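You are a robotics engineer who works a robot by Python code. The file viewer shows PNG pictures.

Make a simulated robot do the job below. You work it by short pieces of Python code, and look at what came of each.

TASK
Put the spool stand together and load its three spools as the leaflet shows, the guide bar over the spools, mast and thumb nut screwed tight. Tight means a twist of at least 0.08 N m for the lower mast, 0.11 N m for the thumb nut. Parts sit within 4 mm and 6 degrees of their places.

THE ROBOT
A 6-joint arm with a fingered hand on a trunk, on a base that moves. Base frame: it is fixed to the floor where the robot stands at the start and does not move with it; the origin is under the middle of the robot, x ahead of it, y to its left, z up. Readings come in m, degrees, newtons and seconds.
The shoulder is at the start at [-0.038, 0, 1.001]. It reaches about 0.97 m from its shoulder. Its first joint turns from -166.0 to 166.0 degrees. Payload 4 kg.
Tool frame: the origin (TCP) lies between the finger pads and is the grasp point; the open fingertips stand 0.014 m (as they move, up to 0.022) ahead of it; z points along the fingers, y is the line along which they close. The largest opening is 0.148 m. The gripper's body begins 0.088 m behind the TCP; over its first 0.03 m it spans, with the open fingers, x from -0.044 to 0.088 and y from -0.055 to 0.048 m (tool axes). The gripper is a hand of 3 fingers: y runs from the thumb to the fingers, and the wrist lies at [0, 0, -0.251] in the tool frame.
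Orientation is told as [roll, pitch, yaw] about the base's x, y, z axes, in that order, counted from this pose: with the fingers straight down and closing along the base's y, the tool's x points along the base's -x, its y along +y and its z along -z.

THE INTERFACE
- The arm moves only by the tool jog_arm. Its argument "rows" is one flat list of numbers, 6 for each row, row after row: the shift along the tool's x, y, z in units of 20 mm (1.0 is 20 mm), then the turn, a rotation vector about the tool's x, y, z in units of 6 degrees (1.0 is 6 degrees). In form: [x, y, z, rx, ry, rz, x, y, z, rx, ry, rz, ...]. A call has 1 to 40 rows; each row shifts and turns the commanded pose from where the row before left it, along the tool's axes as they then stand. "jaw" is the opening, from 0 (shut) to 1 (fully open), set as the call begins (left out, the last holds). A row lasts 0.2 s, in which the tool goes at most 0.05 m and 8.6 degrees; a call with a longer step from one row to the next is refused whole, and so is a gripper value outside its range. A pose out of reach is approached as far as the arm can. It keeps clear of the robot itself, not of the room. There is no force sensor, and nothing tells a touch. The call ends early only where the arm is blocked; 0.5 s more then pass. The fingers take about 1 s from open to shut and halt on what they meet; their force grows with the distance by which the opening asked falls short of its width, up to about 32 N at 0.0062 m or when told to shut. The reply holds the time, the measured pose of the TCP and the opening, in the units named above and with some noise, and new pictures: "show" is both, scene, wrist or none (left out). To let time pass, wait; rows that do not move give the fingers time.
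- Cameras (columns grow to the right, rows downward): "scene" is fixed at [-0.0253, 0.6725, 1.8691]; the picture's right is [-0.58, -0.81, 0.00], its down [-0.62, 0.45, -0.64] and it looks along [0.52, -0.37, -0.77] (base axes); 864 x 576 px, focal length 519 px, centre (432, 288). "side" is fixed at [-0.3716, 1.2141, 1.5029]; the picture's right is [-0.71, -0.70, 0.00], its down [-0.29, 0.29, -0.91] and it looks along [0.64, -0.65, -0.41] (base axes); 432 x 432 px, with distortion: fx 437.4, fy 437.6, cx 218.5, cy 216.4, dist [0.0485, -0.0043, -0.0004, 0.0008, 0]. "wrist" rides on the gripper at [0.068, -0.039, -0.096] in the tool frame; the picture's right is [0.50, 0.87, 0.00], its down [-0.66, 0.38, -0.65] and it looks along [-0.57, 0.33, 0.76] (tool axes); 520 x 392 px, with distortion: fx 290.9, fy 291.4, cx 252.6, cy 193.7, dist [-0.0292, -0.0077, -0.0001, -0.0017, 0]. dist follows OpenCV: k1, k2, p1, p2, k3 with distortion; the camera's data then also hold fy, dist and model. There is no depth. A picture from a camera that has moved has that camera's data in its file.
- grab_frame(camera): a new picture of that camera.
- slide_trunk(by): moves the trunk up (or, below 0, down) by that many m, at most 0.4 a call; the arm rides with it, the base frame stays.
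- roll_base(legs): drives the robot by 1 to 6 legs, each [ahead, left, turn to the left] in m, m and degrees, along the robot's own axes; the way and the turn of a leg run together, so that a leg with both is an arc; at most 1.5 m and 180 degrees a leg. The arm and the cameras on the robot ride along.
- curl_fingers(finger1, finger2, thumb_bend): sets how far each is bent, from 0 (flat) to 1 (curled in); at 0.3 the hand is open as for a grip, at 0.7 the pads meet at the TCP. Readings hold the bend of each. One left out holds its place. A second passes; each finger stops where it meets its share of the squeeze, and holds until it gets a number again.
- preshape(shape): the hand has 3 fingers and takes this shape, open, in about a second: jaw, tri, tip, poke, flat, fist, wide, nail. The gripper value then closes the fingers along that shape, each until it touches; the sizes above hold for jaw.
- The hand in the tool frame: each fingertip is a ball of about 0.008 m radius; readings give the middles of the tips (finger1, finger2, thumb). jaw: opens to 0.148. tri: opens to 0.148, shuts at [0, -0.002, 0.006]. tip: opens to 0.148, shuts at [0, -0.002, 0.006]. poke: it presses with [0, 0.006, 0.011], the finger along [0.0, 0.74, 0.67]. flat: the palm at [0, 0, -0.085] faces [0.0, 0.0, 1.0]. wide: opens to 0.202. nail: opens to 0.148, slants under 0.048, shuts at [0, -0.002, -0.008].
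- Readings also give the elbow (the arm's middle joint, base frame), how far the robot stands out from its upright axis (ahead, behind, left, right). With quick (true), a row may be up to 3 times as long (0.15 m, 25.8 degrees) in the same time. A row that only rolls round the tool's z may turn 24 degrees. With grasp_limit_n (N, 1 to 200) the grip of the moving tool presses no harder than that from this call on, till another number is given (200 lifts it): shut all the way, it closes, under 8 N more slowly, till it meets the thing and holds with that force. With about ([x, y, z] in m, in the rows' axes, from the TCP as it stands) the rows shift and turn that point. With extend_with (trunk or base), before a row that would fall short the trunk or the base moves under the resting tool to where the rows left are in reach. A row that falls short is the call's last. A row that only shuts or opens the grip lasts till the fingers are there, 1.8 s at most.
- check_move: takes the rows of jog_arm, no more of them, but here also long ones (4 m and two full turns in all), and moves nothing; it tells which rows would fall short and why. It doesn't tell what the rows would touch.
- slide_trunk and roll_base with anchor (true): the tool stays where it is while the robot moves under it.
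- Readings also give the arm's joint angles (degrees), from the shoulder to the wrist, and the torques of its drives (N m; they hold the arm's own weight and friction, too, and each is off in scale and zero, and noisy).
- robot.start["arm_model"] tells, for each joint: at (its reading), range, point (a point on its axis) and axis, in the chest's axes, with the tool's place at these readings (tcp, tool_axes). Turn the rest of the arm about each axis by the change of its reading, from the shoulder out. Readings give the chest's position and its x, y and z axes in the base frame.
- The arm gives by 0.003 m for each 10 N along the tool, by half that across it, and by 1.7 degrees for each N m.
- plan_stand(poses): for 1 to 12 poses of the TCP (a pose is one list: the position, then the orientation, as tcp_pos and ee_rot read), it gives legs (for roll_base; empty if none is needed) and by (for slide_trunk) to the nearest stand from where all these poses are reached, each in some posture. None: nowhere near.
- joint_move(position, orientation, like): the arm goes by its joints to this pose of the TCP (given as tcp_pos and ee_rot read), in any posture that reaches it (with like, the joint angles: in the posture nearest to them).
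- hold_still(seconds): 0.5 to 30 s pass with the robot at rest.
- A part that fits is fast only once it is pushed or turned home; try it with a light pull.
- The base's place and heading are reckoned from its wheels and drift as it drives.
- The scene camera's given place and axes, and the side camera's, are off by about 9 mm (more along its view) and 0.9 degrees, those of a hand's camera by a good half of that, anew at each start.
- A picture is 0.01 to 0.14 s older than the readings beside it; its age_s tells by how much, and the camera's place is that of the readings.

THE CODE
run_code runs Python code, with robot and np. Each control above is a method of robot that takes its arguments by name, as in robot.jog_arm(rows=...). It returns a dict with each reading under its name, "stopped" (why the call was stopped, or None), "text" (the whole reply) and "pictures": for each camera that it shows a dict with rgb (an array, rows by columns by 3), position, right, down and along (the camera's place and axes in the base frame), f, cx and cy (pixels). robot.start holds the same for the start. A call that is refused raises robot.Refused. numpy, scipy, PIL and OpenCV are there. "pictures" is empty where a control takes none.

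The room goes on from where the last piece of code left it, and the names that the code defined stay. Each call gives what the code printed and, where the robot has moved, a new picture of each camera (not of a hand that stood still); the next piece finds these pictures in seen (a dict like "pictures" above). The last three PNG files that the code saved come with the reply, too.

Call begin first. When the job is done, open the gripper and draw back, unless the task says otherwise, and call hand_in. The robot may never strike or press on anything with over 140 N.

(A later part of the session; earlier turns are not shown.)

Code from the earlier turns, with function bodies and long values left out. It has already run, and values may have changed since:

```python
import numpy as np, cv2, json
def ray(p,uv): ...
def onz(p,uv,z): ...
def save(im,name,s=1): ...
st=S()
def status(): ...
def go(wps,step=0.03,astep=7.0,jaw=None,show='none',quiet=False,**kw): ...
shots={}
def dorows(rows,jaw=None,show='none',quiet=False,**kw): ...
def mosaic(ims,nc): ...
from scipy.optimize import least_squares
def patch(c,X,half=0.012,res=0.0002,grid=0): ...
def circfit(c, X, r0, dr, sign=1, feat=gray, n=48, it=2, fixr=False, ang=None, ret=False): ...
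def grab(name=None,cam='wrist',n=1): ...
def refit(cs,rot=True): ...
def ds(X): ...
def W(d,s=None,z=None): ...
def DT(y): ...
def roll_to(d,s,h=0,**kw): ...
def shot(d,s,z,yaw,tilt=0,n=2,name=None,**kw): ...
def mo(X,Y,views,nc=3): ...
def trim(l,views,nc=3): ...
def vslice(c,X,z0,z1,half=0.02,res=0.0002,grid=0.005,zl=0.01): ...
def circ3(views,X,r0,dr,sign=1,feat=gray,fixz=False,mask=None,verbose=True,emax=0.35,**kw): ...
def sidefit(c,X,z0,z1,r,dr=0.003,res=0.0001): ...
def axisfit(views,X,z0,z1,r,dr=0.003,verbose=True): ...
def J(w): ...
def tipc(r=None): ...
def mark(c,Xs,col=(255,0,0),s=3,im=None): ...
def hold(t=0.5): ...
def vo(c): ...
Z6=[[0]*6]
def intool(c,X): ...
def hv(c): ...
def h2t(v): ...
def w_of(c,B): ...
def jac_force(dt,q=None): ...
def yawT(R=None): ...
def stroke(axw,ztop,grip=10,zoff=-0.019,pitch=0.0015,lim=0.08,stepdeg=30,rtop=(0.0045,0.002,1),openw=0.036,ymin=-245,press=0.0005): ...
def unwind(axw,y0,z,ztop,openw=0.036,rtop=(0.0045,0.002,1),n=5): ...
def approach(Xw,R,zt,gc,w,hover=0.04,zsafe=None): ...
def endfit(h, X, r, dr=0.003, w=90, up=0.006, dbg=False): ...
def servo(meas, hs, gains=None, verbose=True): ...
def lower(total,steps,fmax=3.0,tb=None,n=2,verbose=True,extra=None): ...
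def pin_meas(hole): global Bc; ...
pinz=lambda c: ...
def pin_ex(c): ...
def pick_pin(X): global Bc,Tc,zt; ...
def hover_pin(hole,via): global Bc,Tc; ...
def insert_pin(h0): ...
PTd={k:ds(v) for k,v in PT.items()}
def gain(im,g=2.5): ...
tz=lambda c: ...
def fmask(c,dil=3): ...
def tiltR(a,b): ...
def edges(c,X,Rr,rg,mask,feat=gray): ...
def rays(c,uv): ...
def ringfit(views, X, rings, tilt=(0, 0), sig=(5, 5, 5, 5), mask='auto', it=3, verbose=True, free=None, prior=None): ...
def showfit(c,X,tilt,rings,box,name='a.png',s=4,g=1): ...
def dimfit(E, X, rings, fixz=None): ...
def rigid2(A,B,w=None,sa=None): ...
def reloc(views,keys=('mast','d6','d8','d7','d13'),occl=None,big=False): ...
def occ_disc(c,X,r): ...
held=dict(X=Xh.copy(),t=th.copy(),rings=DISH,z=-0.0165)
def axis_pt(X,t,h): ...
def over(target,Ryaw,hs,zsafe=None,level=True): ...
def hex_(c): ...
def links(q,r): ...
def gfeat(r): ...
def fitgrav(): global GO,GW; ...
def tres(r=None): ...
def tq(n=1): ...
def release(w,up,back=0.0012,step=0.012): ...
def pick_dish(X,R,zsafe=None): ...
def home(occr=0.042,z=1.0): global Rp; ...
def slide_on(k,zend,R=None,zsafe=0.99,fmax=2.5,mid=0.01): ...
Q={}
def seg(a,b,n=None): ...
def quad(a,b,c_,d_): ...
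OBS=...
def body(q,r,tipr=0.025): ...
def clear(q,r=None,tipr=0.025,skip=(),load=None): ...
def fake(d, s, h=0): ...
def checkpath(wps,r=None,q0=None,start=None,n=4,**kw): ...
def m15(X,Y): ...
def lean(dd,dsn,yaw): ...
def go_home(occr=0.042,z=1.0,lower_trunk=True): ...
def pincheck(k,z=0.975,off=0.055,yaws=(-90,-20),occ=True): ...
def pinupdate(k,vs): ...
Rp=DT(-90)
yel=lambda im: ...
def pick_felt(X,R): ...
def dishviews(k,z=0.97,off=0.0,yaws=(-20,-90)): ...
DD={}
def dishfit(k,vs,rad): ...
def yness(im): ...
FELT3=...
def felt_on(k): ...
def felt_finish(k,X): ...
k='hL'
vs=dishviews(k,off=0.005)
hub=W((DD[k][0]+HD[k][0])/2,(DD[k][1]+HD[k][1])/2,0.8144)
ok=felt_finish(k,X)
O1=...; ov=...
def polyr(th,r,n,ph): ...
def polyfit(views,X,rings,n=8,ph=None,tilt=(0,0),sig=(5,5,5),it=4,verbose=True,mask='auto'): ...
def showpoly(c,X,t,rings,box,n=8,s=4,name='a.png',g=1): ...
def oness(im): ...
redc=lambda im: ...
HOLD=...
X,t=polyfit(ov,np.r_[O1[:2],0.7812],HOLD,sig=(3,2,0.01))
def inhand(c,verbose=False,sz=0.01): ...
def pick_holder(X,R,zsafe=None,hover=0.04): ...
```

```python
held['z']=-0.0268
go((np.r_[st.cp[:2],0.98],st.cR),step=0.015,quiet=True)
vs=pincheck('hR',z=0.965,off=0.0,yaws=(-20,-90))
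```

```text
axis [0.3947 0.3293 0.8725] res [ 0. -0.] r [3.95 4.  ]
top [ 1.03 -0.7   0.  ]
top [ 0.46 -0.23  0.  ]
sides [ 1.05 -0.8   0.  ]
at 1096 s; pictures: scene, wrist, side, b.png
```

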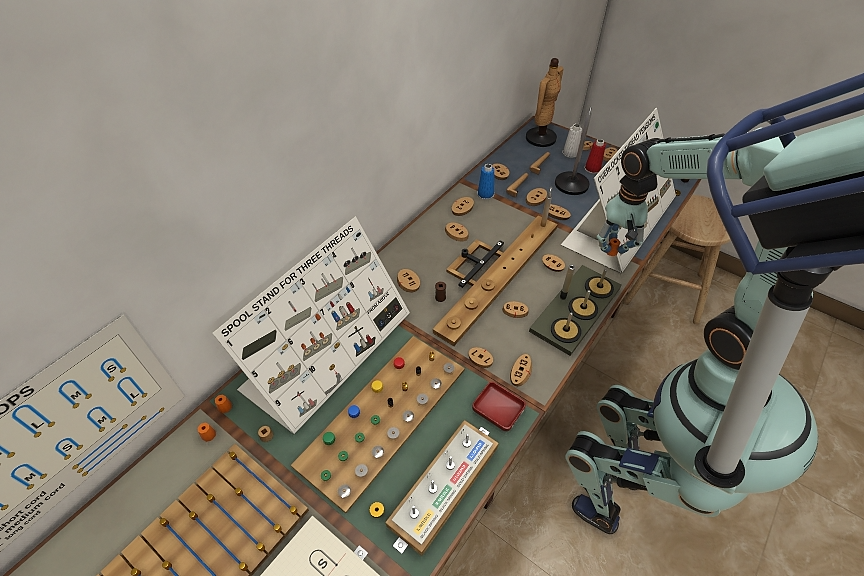

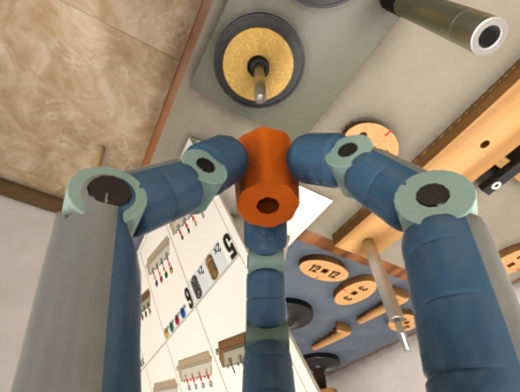

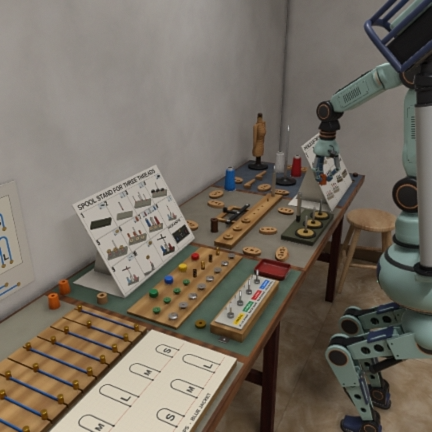

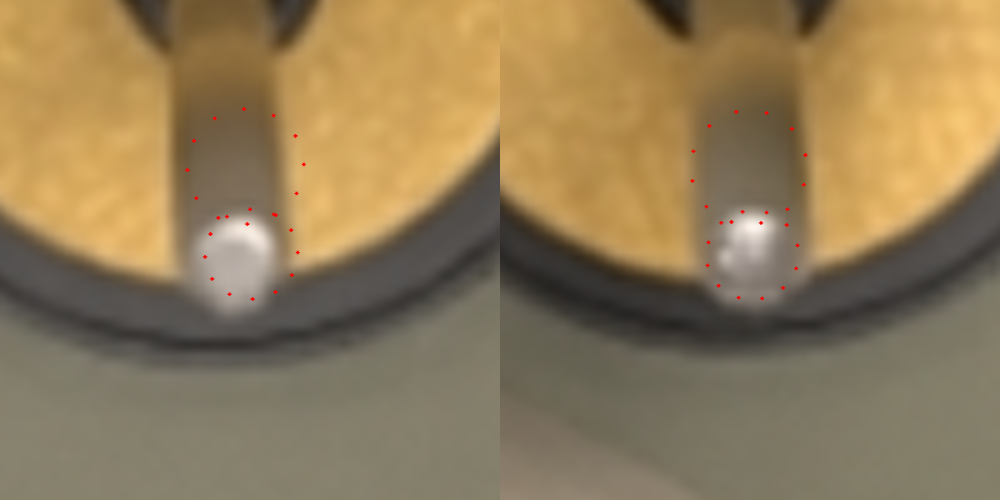

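```python
def pinupdate(k,vs):
    X=W(PTd[k]);Y=np.mean([circfit(c,X,0.003,0.0015,-1,it=3)[0] for c in vs],0);Y2=axisfit(vs,X,0.858,0.870,0.004,0.002,verbose=False)
    if np.linalg.norm(Y-Y2)<0.0012: Y=0.4*Y+0.6*Y2
    print('pin moved',np.round((ds(Y)-PTd[k])*1e3,2));PTd[k]=0.2*PTd[k]+0.8*ds(Y)
pinupdate('hR',vs)
ok=slide_on('hR',0.8144,zsafe=0.965,mid=0.007);print(ok)
```

```text
pin moved [0.69 0.91 0.  ]
pfit [  1.31   0.4  -26.8    0.62   0.88  36.89] [(0, 29, 0.04, 0.12), (1, 40, 0.07, 0.45), (2, 18, -0.16, 0.14), (3, 48, 0.08, 0.12)]
pfit [  1.14   0.01 -26.8    1.01   1.66 -10.11] [(0, 31, 0.05, 0.34), (1, 40, 0.09, 0.33), (2, 19, -0.13, 0.13), (3, 48, 0.06, 0.17)]
diff [  0.9   -0.66 -13.91] | diff [ -0.63   0.57 -11.77] | diff [-0.63 -0.09 -9.22] | diff [ 0.26 -0.72 -6.16] | final diff [-0.71  0.44 -3.73]
2.0/2.1 [0.3 0.6 0. ] z 0.8748[  0.8  -0.  -26.1][0.4 1.2]
 | 4.0/3.3 [-0.7  0.1 -2.3] z 0.8739[  0.8  -0.1 -25.9][0.8 1.2]
 | CONTACT
False
at 1108 s; pictures: scene, wrist, side
```

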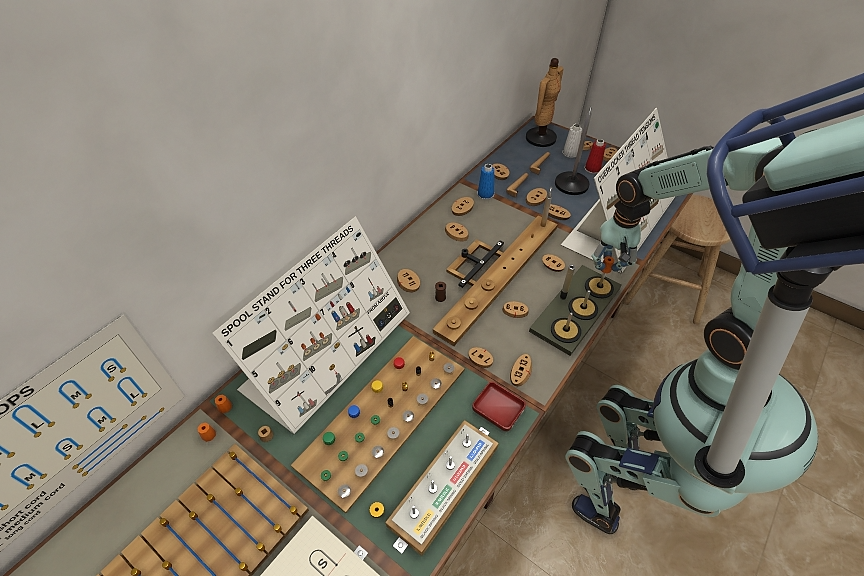

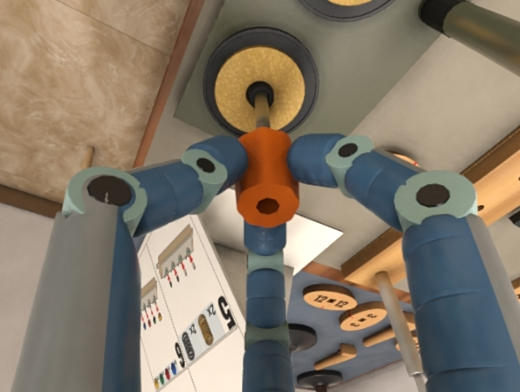

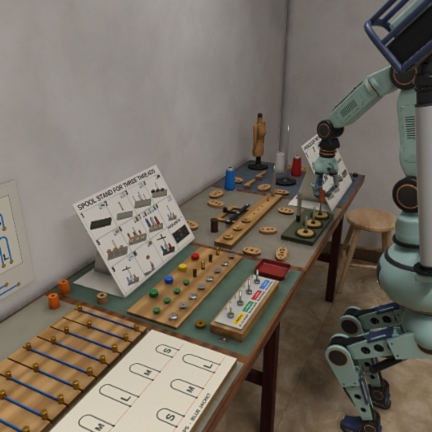

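```python
c=grab(n=3);X,t=inhand(c,True);Bw=w_of(c,X);print('holder foot',ds(Bw),'pin',PTd['hR'],'tilt',np.degrees((w_of(c,axis_pt(X,t,0.05))-Bw)[:2]/0.05))
e,o,wd=sidefit(c,W(PTd['hR']),0.825,0.84,0.004);print('pin side off',o,wd,'holder side off',(Bw-W(PTd['hR']))@e)
Xd,_=ringfit(c,W(DD['hR'][0],DD['hR'][1],0.8011),[(0.038,0,('near',85),1,0.003),(0.038,0.0032,('far',85),1,0.003)],sig=(3,0.01,0.01));print('dish',ds(Xd),DD['hR'])
Xd2=[ds(ringfit(v,W(DD['hR'][0],DD['hR'][1],0.8011),[(0.038,0,('near',85),1,0.003),(0.038,0.0032,('far',85),1,0.003)],sig=(3,0.01,0.01),verbose=False)[0]) for v in vs];print(Xd2)
print(jac_force(tq(6)-tres(vs[-1]['rd'])))
```

```text
pfit [  1.13   0.21 -26.8    1.21   1.41  35.17] [(0, 30, 0.01, 0.36), (1, 40, 0.11, 0.26), (2, 20, -0.02, 0.17), (3, 48, 0.05, 0.17)]
holder foot [0.3948 0.33   0.873 ] pin [0.3945 0.3289 0.8725] tilt [-0.1232 -0.1596]
pin side off 4.000000000000791e-05 0.0040500000000000015 holder side off 0.00038804487229699363
fit [ 473.43 -200.66  801.1     0.     -0.  ] [(0, 40, np.float64(-0.09), np.float64(0.22)), (1, 30, np.float64(-0.15), np.float64(0.82))]
dish [0.3944 0.3283 0.8011] [0.3931 0.3292 0.8025]
[array([0.3946, 0.3289, 0.8011]), array([0.394 , 0.3278, 0.8011])]
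[ 0.3943  1.6709 -3.679  -0.5924  0.0721 -0.0573]
at 1111 s; pictures: scene, wrist, side
```

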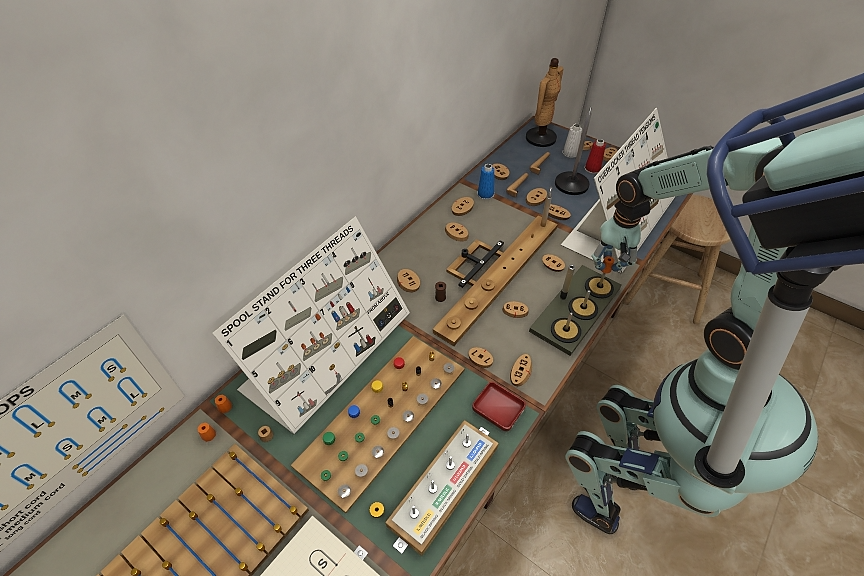

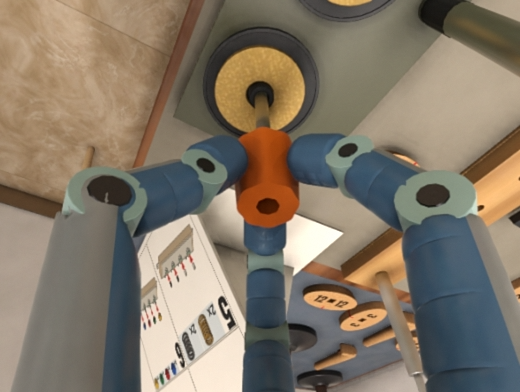

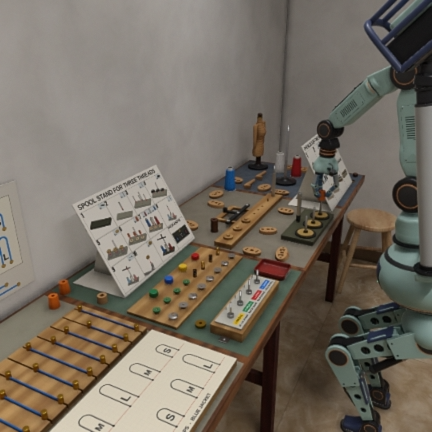

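```python
def retry(k,dz=0.004):
    d=W(PTd[k])-w_of(grab(n=2),held['X'])
    go((st.cp+[0,0,dz],st.cR),quiet=True);go((st.cp+np.r_[d[:2]*1.1,0.002],st.cR),quiet=True);go((st.cp-[0,0,0.002],st.cR),quiet=True);hold()
    c=grab(n=2);print('diff',np.round((W(PTd[k])-w_of(c,inhand(c)[0]))*1e3,2))
    return lower(0,[0.002]*6,fmax=2.5,extra=lambda c:'z %.4f'%w_of(c,held['X'])[2])
hit,c,tb=retry('hR')
def finish(zend,tb,mid=0.007,fmax=2.5):
    c=grab();zb=w_of(c,held['X'])[2];tot=zb-zend-0.004;n=int(np.ceil(tot/mid))
    hit,c,tb=lower(0,[tot/n]*n+[0.0015]*7,fmax=fmax,tb=tb,extra=lambda c:'z %.4f\n'%w_of(c,held['X'])[2])
    zb=w_of(c,held['X'])[2];print('end',zb,hit);return hit and abs(zb-zend)<0.0025
if not hit: print(finish(0.8144,tb))
```

```text
diff [ 0.76 -0.67 -3.38]
2.0/1.7 [-0.7  0.2  0.4] z 0.8743 | 4.0/3.4 [-0.6  0.4 -0.1] z 0.8725 | 6.0/5.9 [-0.5 -0.6 -0.1] z 0.8700 | 8.0/7.8 [ 0.1  0.3 -0.2] z 0.8681 | 10.0/9.8 [ 1.   0.7 -0.3] z 0.8662 | 12.0/12.3 [-0.3  0.2 -0.2] z 0.8636 | 
6.5/6.0 [-1.1  0.5  0.4] z 0.8576
 | 12.9/12.2 [ 0.6  0.3 -1. ] z 0.8514
 | 19.4/18.1 [-0.4  0.7  0. ] z 0.8455
 | 25.8/25.7 [ 0.3  0.3 -0.9] z 0.8379
 | 32.3/32.1 [-0.6  0.1  0. ] z 0.8315
 | 38.7/38.2 [ 1.2  0.2 -0.4] z 0.8254
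 | 45.2/45.1 [-1.  -0.4 -0.1] z 0.8185
 | 46.7/46.9 [ 0.4  0.1 -1.2] z 0.8167
 | 48.2/48.4 [-0.6  0.1 -2.2] z 0.8152
 | 49.7/48.6 [ 0.  -0.1 -5.3] z 0.8150
 | CONTACT
end 0.8150150278201747 True
True
at 1136 s; pictures: scene, wrist, side
```

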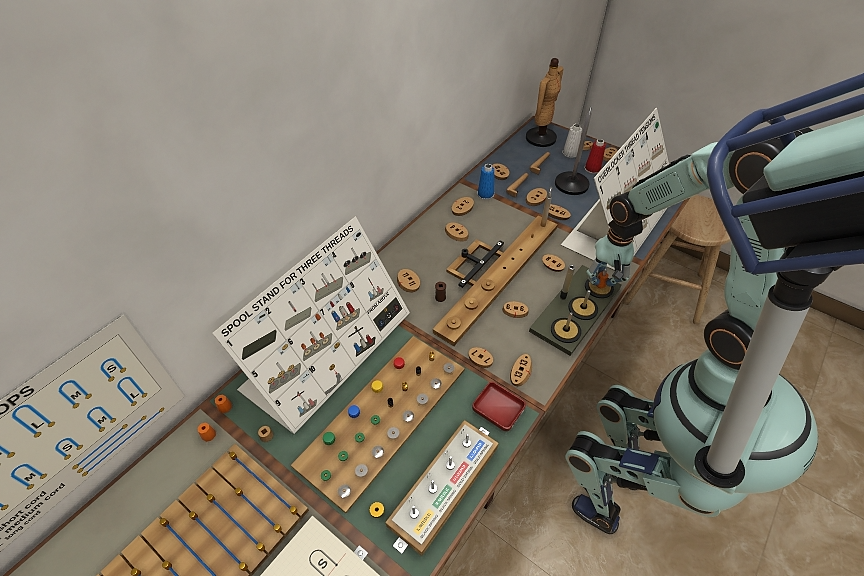

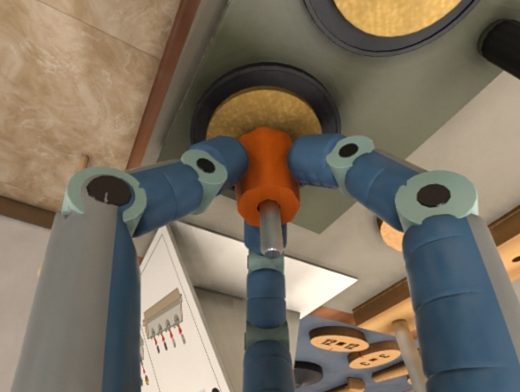

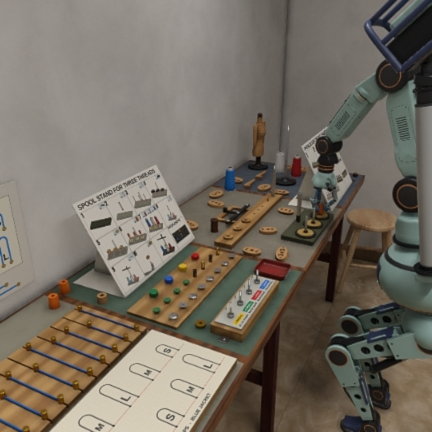

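```python
release(0.042,1.0)
dorows(Z6*3,jaw=1,quiet=True)
go((W(0.42,0.15,1.1),DT(-30)),quiet=True,astep=8)
lv=[shot(0.36,0.0,1.12,60),shot(0.36,-0.03,1.15,60,-35),shot(0.42,-0.1,1.15,20)]
save(mosaic([c['rgb'][::-1,::-1] for c in lv],3),'a.png')
```

```text
at 1151 s; pictures: scene, wrist, side, a.png
```

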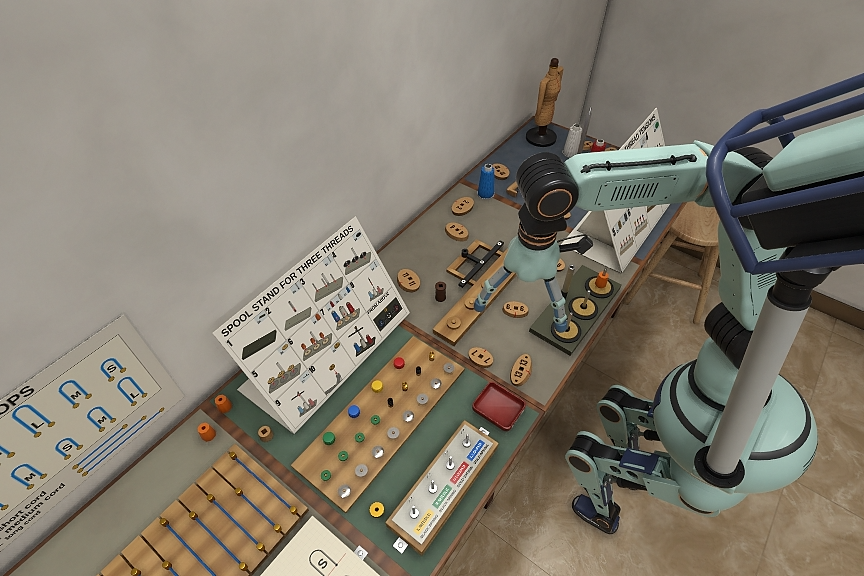

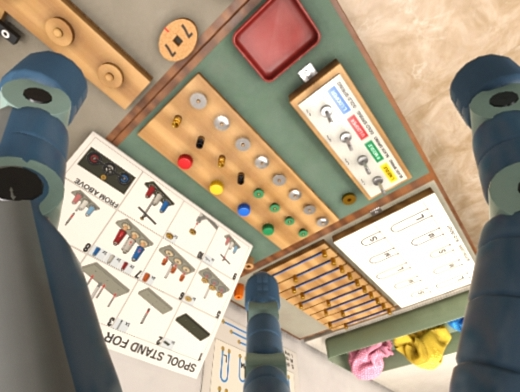

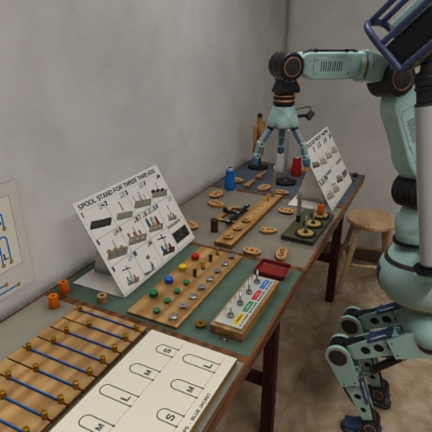

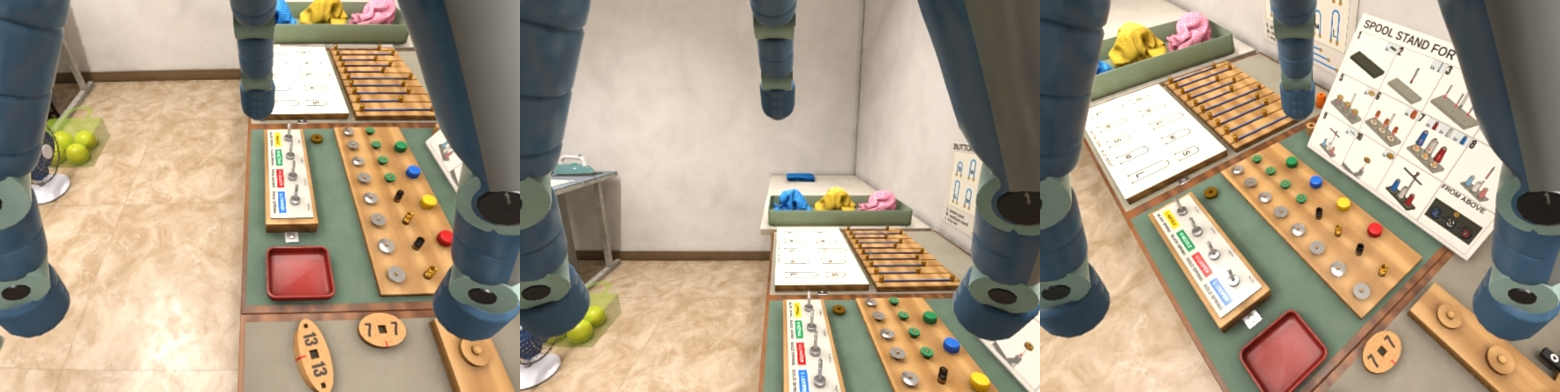

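```python
go((W(0.45,0.2,1.1),DT(-30)),quiet=True,astep=8)
roll_to(0.10,-0.53)
nv=[shot(0.42,-0.47,0.93,-30),shot(0.44,-0.50,0.90,-90),shot(0.44,-0.47,0.88,-60)]
go((W(0.5,-0.55,1.0),DT(-30)),quiet=True)
roll_to(0.235,-0.56)
hvw=[shot(0.70,-0.62,1.0,-45),shot(0.76,-0.64,0.93,-60),shot(0.80,-0.66,0.92,-100)]
refit(hvw)
save(mosaic([c['rgb'][::-1,::-1] for c in nv+hvw],3),'a.png')
```

```text
base (array([ 0.1022, -0.5346]), np.float64(-0.48416095647850454)) None ['robot x, y, heading: [-0.0581, 0.5393, 16.5]', 'stands out: [0.441, 0.316, 0.346, 0.26]']
base (array([ 0.2333, -0.5624]), np.float64(-0.48416095647850454)) None ['robot x, y, heading: [0.0592, 0.6042, 16.5]', 'stands out: [0.49, 0.315, 0.345, 0.26]']
refit [-0.5611 -1.8062  0.931 ] [-0.0052  0.0087 -0.1878]
at 1173 s; pictures: scene, wrist, side, a.png
```

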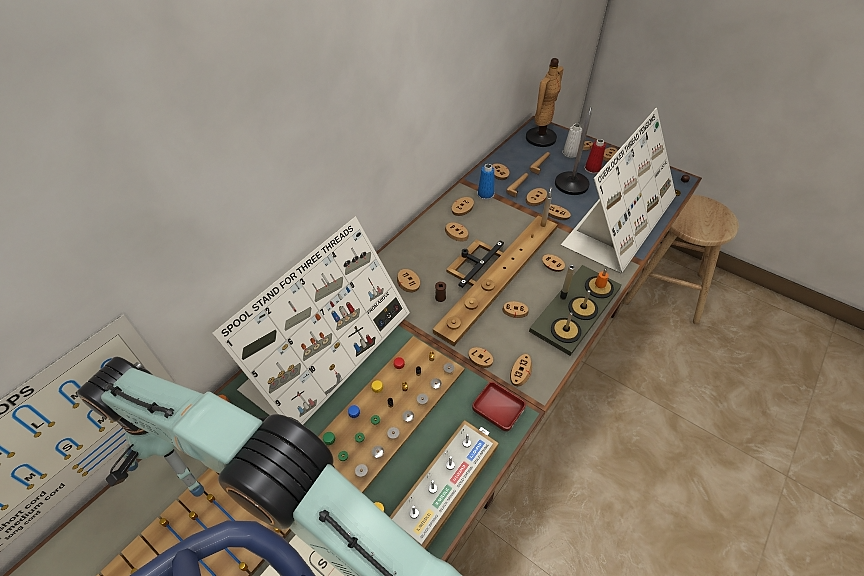

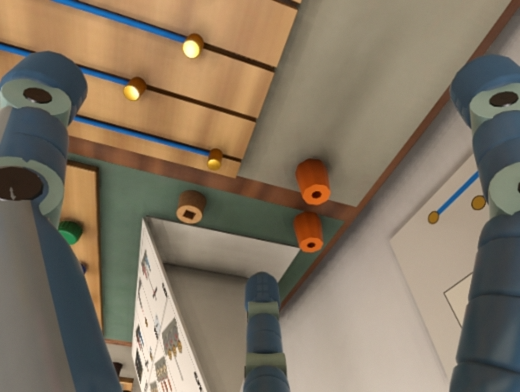

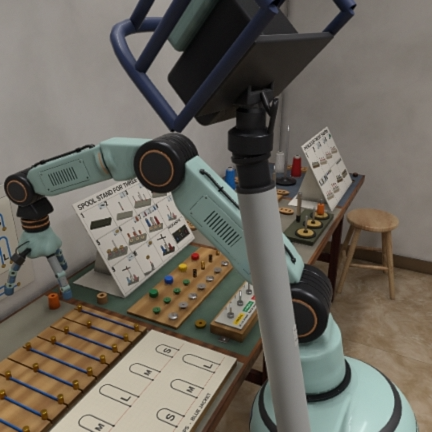

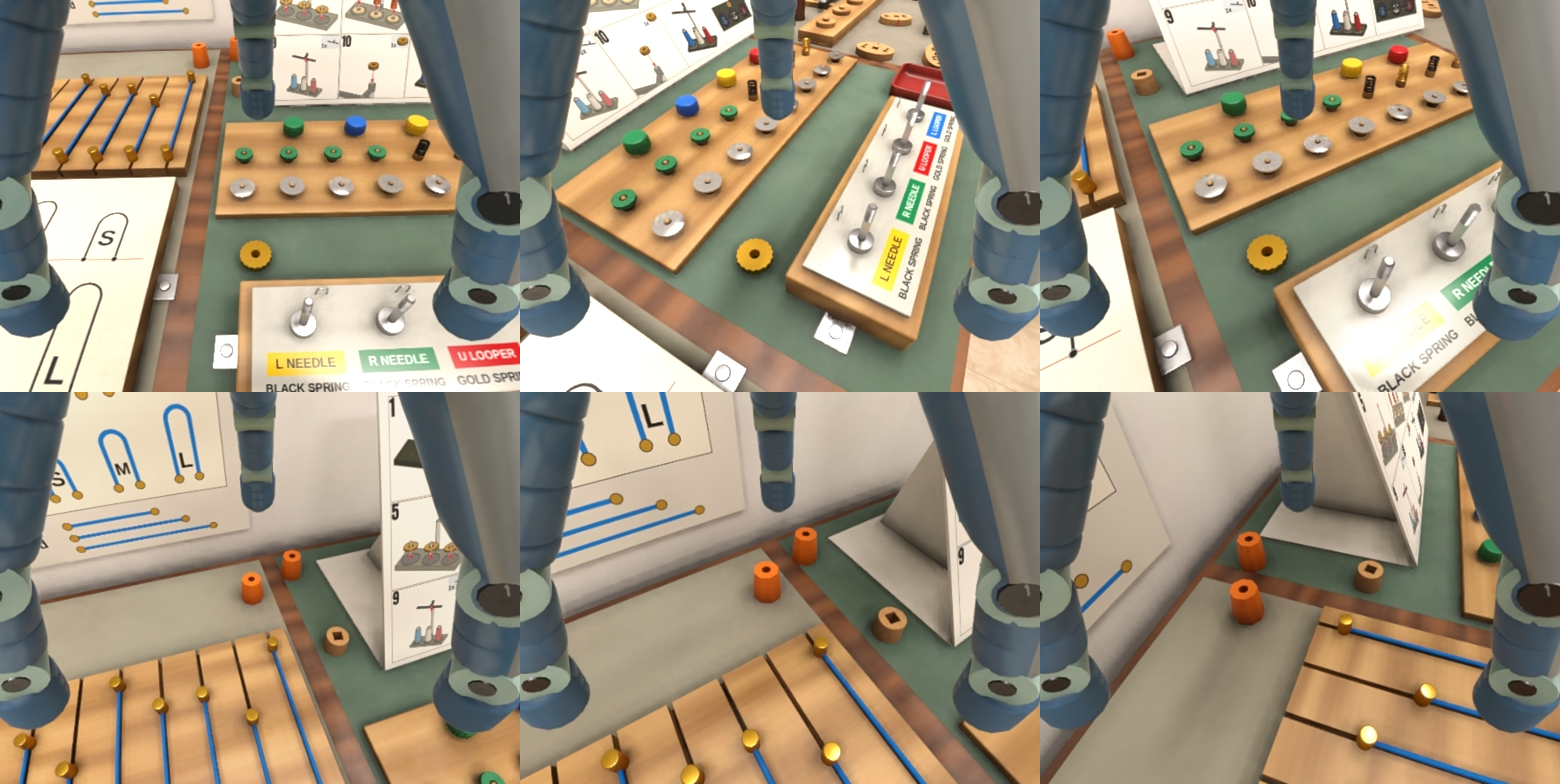

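```python
V=nv+hvw
for n,l in dict(hA=[(291,555),(806,533),(1248,539)],hB=[(251,578),(766,569),(1243,588)],l1BL=[(386,668),(953,644),(1419,564)],flap=[(316,560),(829,537),(1262,536)],poster=[(248,529),(746,509),(1171,545)],cork=[(337,636),(891,618),(1369,569)],nut=[(255,254),(754,254),(1266,251)]).items():
    X,e=trim(l,V);Q[n]=ds(X);print(n,ds(X),np.round(e*1e3,1))
# leaflet's left edge as a 3D line
def plane(c,a,b): o,v1=ray(c,a);_,v2=ray(c,b);n=np.cross(v1,v2);return n/np.linalg.norm(n),o
pl=[plane(mo(a[0],a[1],V)[0],mo(*a,V)[1],mo(*b,V)[1]) for a,b in [((386,668),(378,395)),((953,644),(948,505)),((1419,564),(1353,395))]]
for z in (0.85,0.95,1.045):
    A=np.array([n[:2] for n,o in pl]);b=np.array([n@o-n[2]*z for n,o in pl]);print(ds(np.r_[np.linalg.lstsq(A,b,rcond=None)[0],z]))
print('back edge',ds(onz(*mo(150,567,V),0.781)),ds(onz(*mo(650,572,V),0.781)),ds(onz(*mo(1150,650,V),0.781)))
NL,_=circ3(nv,W(Q['nut']),0.004,0.002)
save(np.hstack([patch(c,NL,0.02,0.0001,0.005) for c in nv]+[vslice(nv[2],NL,0.77,0.81,0.02,0.0001,0.005,0.005)[0]]),'a.png')
save(np.hstack([cv2.resize(shots['L2']['rgb'][::-1,::-1][180:265,80:190],None,fx=8,fy=8,interpolation=cv2.INTER_CUBIC),cv2.resize(shots['L2']['rgb'][::-1,::-1][180:265,275:385],None,fx=8,fy=8,interpolation=cv2.INTER_CUBIC)]),'b.png')
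```

```text
hA [ 0.9075 -0.5206  0.8166] [0.6 1.3 0.8]
hB [ 0.8792 -0.5853  0.8167] [0.2 0.2 0.1]
l1BL [ 0.7295 -0.4678  0.79  ] [1.2 2.  1.3]
flap [ 0.9171 -0.4762  0.7862] [0.8 1.2 2. ]
poster [ 0.9639 -0.5685  0.8307] [1.3 2.4 1.1]
cork [ 0.7779 -0.5062  0.8002] [0.8 0.2 0.7]
nut [ 0.4759 -0.4743  0.7906] [1.  0.2 0.8]
[ 0.7653 -0.4681  0.85  ]
[ 0.8247 -0.469   0.95  ]
[ 0.8811 -0.4699  1.045 ]
back edge [ 0.9763 -0.7241  0.781 ] [ 0.9752 -0.6902  0.781 ] [ 0.944  -0.6546  0.781 ]
circ [ 0.4758 -0.474   0.7913] r [4.   4.08 4.12] res [0.61 0.21 0.41]
at 1173 s; pictures: a.png, b.png
```

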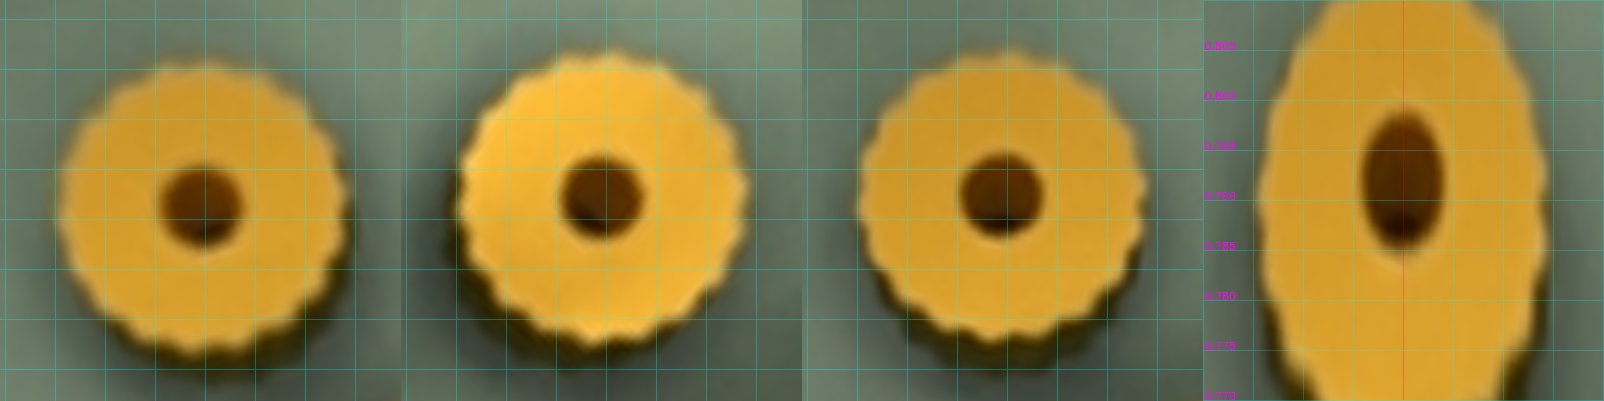

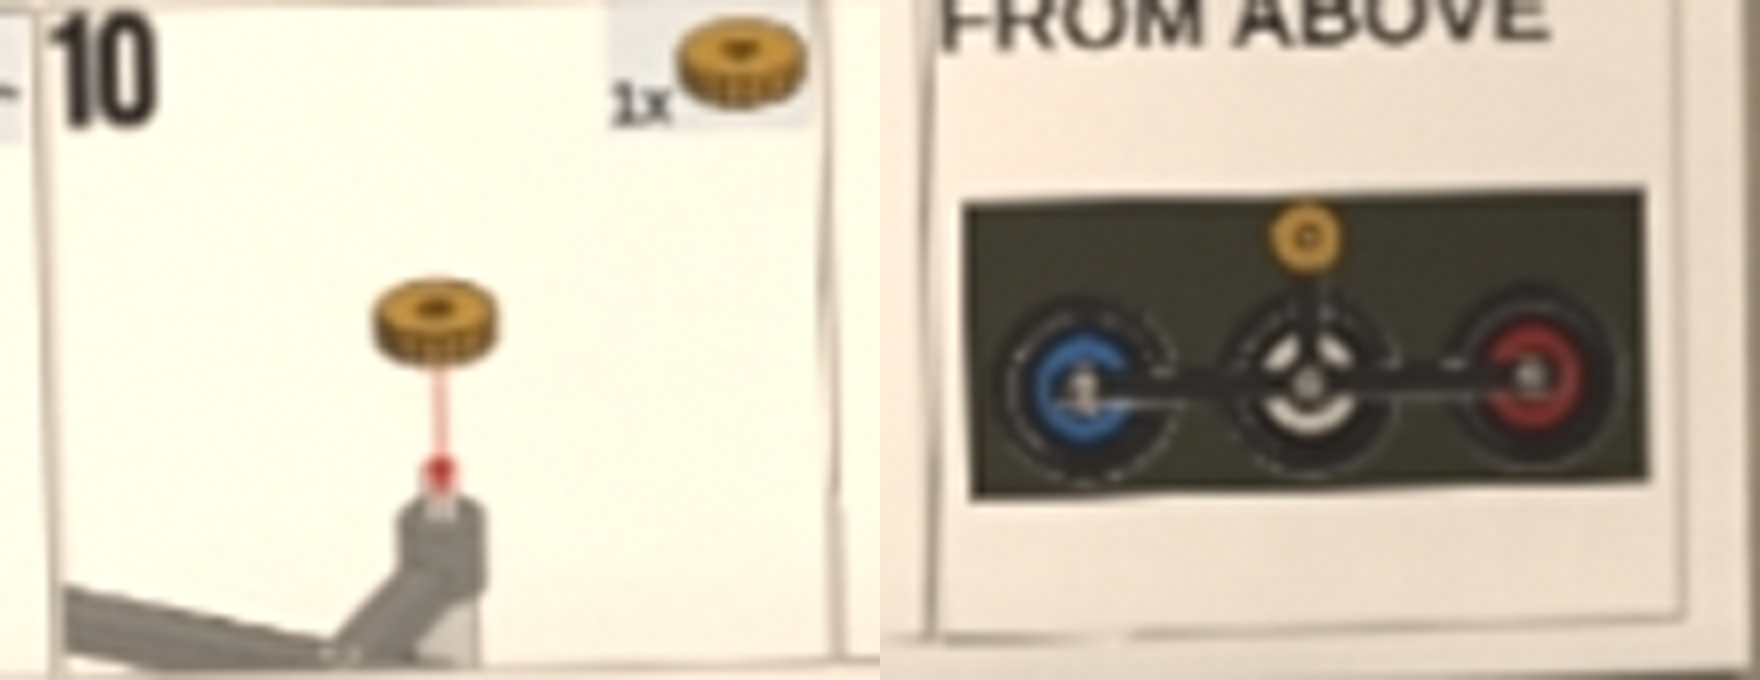

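```python
OBS['leaf1']=(np.vstack([quad([0.724,-0.468,0.781],[0.715,-0.045,0.781],[0.881,-0.47,1.045],[0.872,-0.045,1.045]),seg([0.915,-0.41,0.79],[0.86,-0.41,1.0])]),0.003)
OBS['cork']=(seg([0.778,-0.506,0.785],[0.778,-0.506,0.79]),0.016)
WALL=0.963
RB=lean(-2,0,-90);RA=lean(-6,-9,-90)
checkpath([(W(0.84,-0.62,0.89),RB),(W(0.879,-0.585,0.85),RB),(W(0.879,-0.585,0.809),RB)],start=(st.cp,st.cR),tipr=0.031)
checkpath([(W(0.84,-0.60,0.89),RA),(W(0.903,-0.527,0.85),RA),(W(0.9075,-0.5206,0.809),RA)],start=(st.cp,st.cR),tipr=0.031)
```

```text
[ 0.84 -0.62  0.89] [-6. 36.  0. 63. -2. 68.  6.] [(72, 'wrist', 'wall'), (98, 'palm', 'leaf1'), (123, 'finger', 'cork')]
[ 0.879 -0.585  0.85 ] [-3. 46.  0. 51. -1. 70.  2.] [(33, 'wrist', 'wall'), (65, 'wrist', 'leaf1'), (91, 'finger', 'cork')]
[ 0.879 -0.585  0.809] [-3. 48.  0. 53. -1. 66.  2.] [(33, 'wrist', 'wall'), (53, 'wrist', 'leaf1'), (75, 'finger', 'cork')]
[ 0.84 -0.6   0.89] [ -8.  34.   0.  68. -13.  63.  13.] [(84, 'palm', 'wall'), (86, 'finger', 'leaf1'), (107, 'finger', 'cork')]
[ 0.903 -0.527  0.85 ] [ -1.  48.   0.  48. -10.  68.   4.] [(21, 'palm', 'wall'), (36, 'palm', 'leaf1'), (81, 'finger', 'cork')]
[ 0.908 -0.521  0.809] [ -1.  51.   0.  48. -10.  64.   4.] [(17, 'palm', 'wall'), (27, 'wrist', 'leaf1'), (59, 'finger', 'cork')]
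at 1173 s; pictures: none, as the robot has not moved
```

```python
XB,t=polyfit(hvw[1:],W(Q['hB'][0],Q['hB'][1],0.7815),HOLD,sig=(3,0.5,0.01));XA,t=polyfit(hvw[1:],W(Q['hA'][0],Q['hA'][1],0.7815),HOLD,sig=(3,0.5,0.01));print(ds(XB),ds(XA))
XAd=ds(XA)
dorows(Z6*4,jaw=J(0.046),quiet=True)
go((W(0.84,-0.62,0.89),RB),quiet=True,step=0.02)
XB[2]=0.7815
pick_holder(XB,RB,hover=0.045)
```

```text
pfit [669.83 815.11 781.96  -0.01   0.     5.29] [(0, 40, -0.16, 0.31), (1, 40, 0.08, 0.18), (2, 40, 0.22, 1.02), (3, 48, -0.2, 0.27), (0, 40, 0.19, 0.3), (1, 40, 0.36, 0.44), (2, 40, 1.46, 0.66), (3, 48, -0.23, 0.35)]
pfit [714.97 761.66 782.94  -0.     0.     3.64] [(0, 40, 0.03, 0.5), (1, 40, -0.04, 0.5), (2, 40, 1.45, 1.13), (3, 48, -0.27, 0.52), (0, 40, 0.41, 0.5), (1, 40, 0.74, 0.45), (2, 40, 0.84, 0.52), (3, 48, -0.32, 0.54)]
[ 0.8789 -0.5857  0.782 ] [ 0.9065 -0.5214  0.7829]
approach err [-0.21  0.01  0.27]
pfit [669.16 815.75 783.64  -0.     0.    51.28] [(0, 40, -0.02, 0.12), (1, 40, -0.0, 0.52), (2, 23, 0.66, 0.34), (3, 48, -0.03, 0.13)]
in tool [ 0.7488 -0.4698  6.1202]
0.0247 (array([0.0001, 0.0011, 0.005 ]), np.float64(0.019359677499619497))
z0 -0.028554829129331716
pfit [ -0.64  -0.29 -25.53  -0.04   1.83  33.57] [(0, 32, 0.03, 0.2), (1, 40, -0.04, 0.37), (2, 17, 0.53, 0.52), (3, 48, -0.03, 0.08)]
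pfit [ -0.86  -0.48 -25.31   0.03   1.95 -10.11] [(0, 33, -0.02, 0.27), (1, 40, -0.05, 0.37), (2, 16, 0.55, 0.47), (3, 48, -0.03, 0.09)]
at 1185 s; pictures: scene, wrist, side, a.png
```

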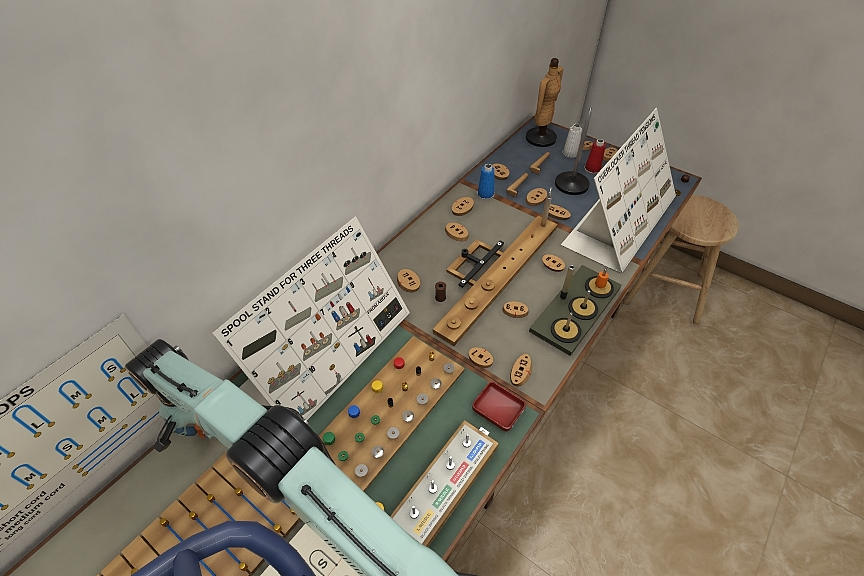

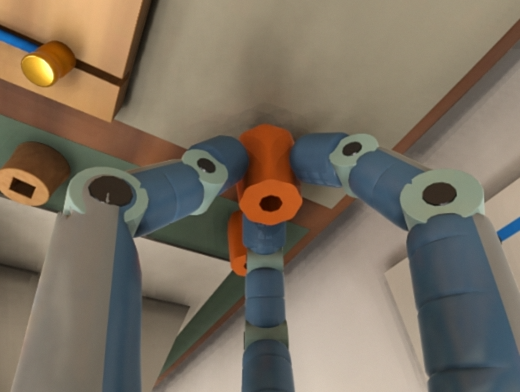

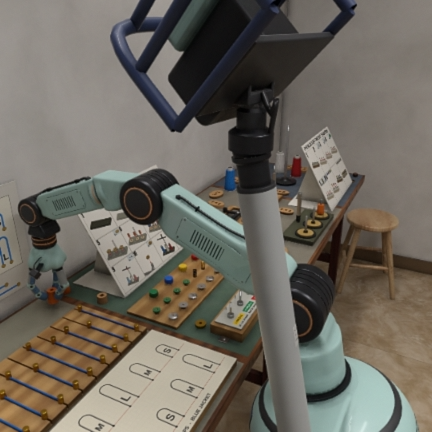

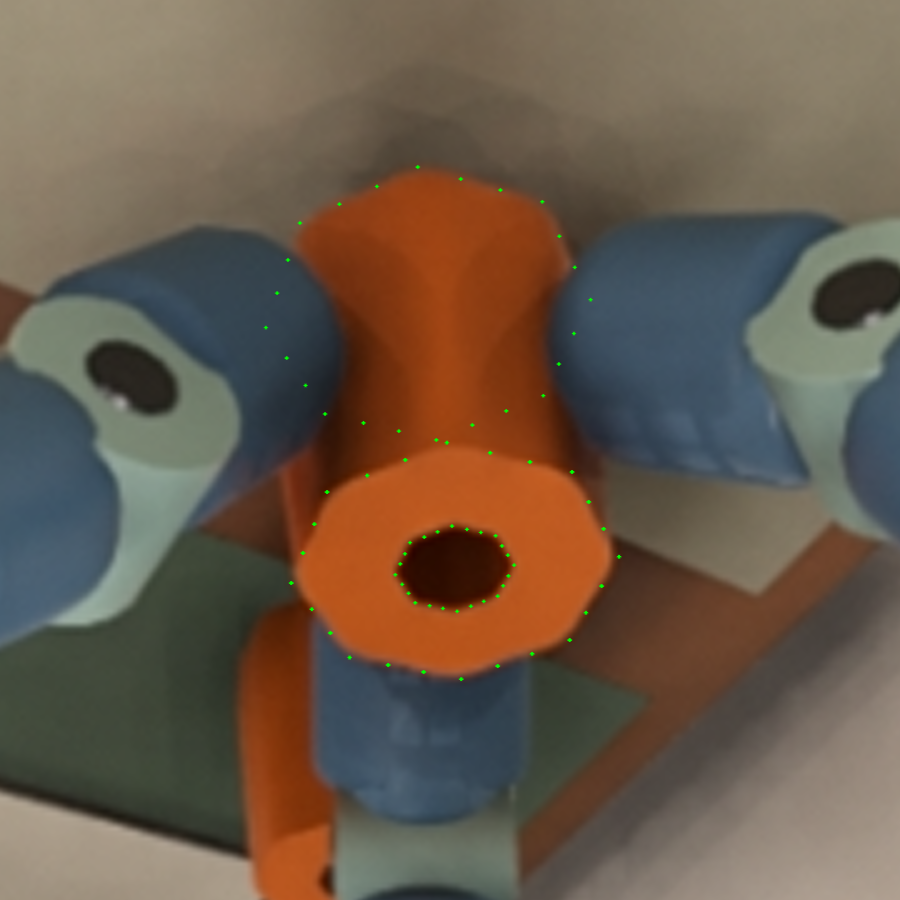

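```python
held['z']=-0.028
go([(W(0.84,-0.62,0.89),RB),(W(0.60,-0.58,1.02),DT(-90))],quiet=True,step=0.02)
rv=go_home(occr=0.02,lower_trunk=False);Rp=DT(-90)
vs=pincheck('hM',z=0.965,off=0.0,yaws=(-20,-90));pinupdate('hM',vs)
```

```text
base (array([ 0.1156, -0.5593]), np.float64(-0.7841609564785053)) None ['robot x, y, heading: [-0.0525, 0.5668, 16.2]', 'stands out: [0.415, 0.316, 0.344, 0.26]']
base (array([0.1073, 0.2206]), np.float64(-0.28416095647850526)) None ['robot x, y, heading: [0.1674, -0.1815, 16.7]', 'stands out: [0.416, 0.316, 0.345, 0.26]']
refit [0.8843 0.1375 0.6811] [-0.0285 -0.0474  0.051 ]
reloc [0.85 1.68 0.41] ['d6', 'd8', 'mast', 'mast', 'd6', 'mast'] 
reloc [-0.01  0.    0.03] ['d6', 'd8', 'mast', 'mast', 'd6', 'mast'] [ 0.2  0.9  0.   0.4 -0.5 -0.4  0.1 -0.3  0.5  0.1 -0.3 -0.3]
axis [0.3933 0.2375 0.8726] res [ 0. -0.] r [3.9 3.9]
top [-0.25 -1.56  0.  ]
top [-1.75 -2.16  0.  ]
sides [-1.17 -2.47  0.  ]
pin moved [-1.72  1.8  -0.  ]
at 1210 s; pictures: scene, wrist, side, b.png
```

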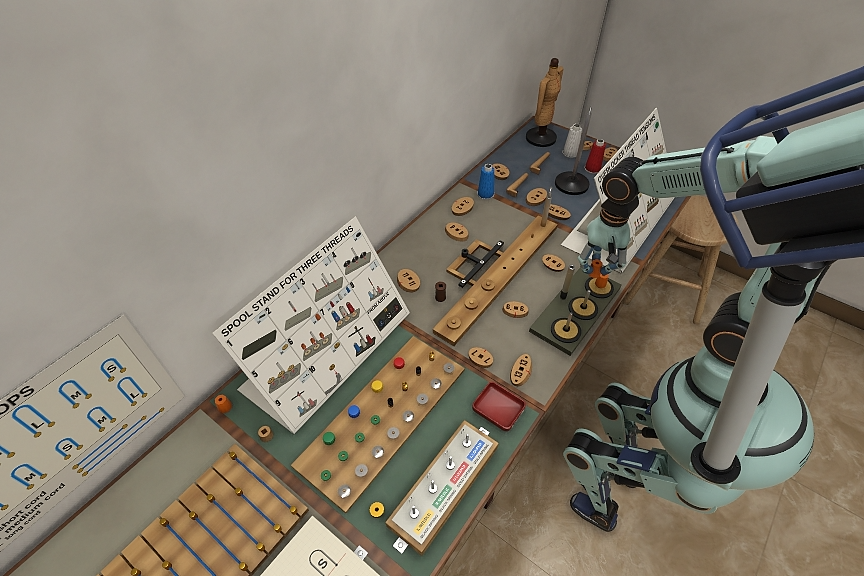

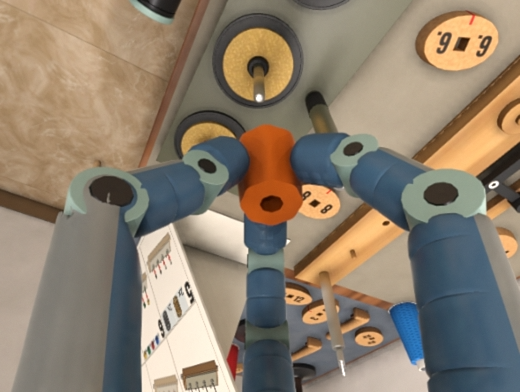

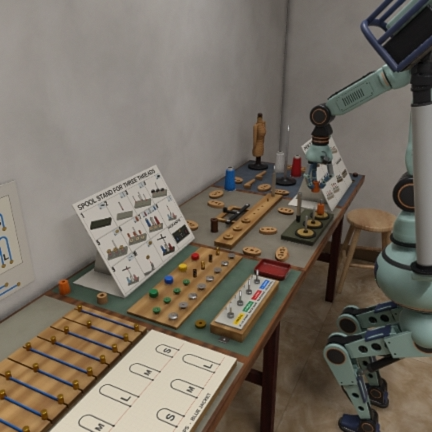

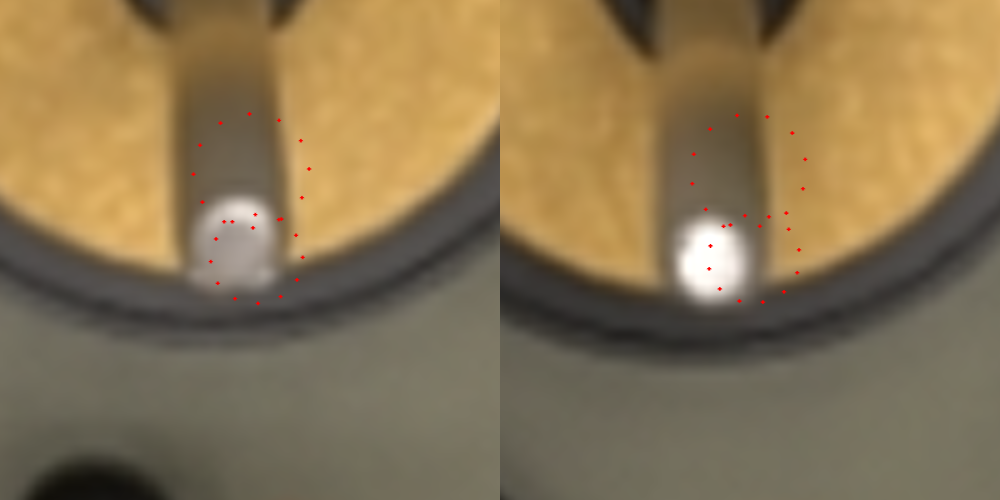

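```python
import inspect
status()
print(PTd, held)
```

```text
t 1209.8 p [ 0.4471 -0.1111  0.965 ] rpy [0.0, -0.1, -72.5] err mm [-1.1 -0.4  0. ] deg [-0.1  -0.03  0.08] open 0.0254 q [1.9, -14.2, 0.0, 126.6, 0.4, 56.4, -2.9] stop None
{'hL': array([0.3953, 0.1445, 0.8726]), 'hM': array([0.3938, 0.237 , 0.8726]), 'hR': array([0.3945, 0.3289, 0.8725])} {'X': array([-0.0009, -0.0005, -0.0253]), 't': array([0.03  , 1.9487]), 'rings': [(0.0155, 0, ('near', 70), -1, 0.003, <function oness at 0x7ff1eb6cf4c0>), (0.0127, 0.035, ('near', 70), -1, 0.002, <function <lambda> at 0x7ff1eb6cf880>), (0.0127, 0.035, ('far', 80), -1, 0.002, <function oness at 0x7ff1eb6cf4c0>), (0.0046, 0.035, 'all', 1, 0.002, <function <lambda> at 0x7ff1eb6cf880>)], 'z': -0.028, 'poly': True}
at 1210 s; pictures: none, as the robot has not moved
```

```python
vs=pincheck('hM');pinupdate('hM',vs);print(PTd['hM'])
```

```text
axis [0.3925 0.2375 0.8726] res [-0.  0.] r [3.6 3.6]
top [ 1.42 -1.62  0.  ]
top [1.59 1.08 0.  ]
sides [-1.05 -0.85  0.  ]
pin moved [ 1.36  0.71 -0.  ]
[0.3948 0.2375 0.8726]
at 1213 s; pictures: scene, wrist, side, b.png
```

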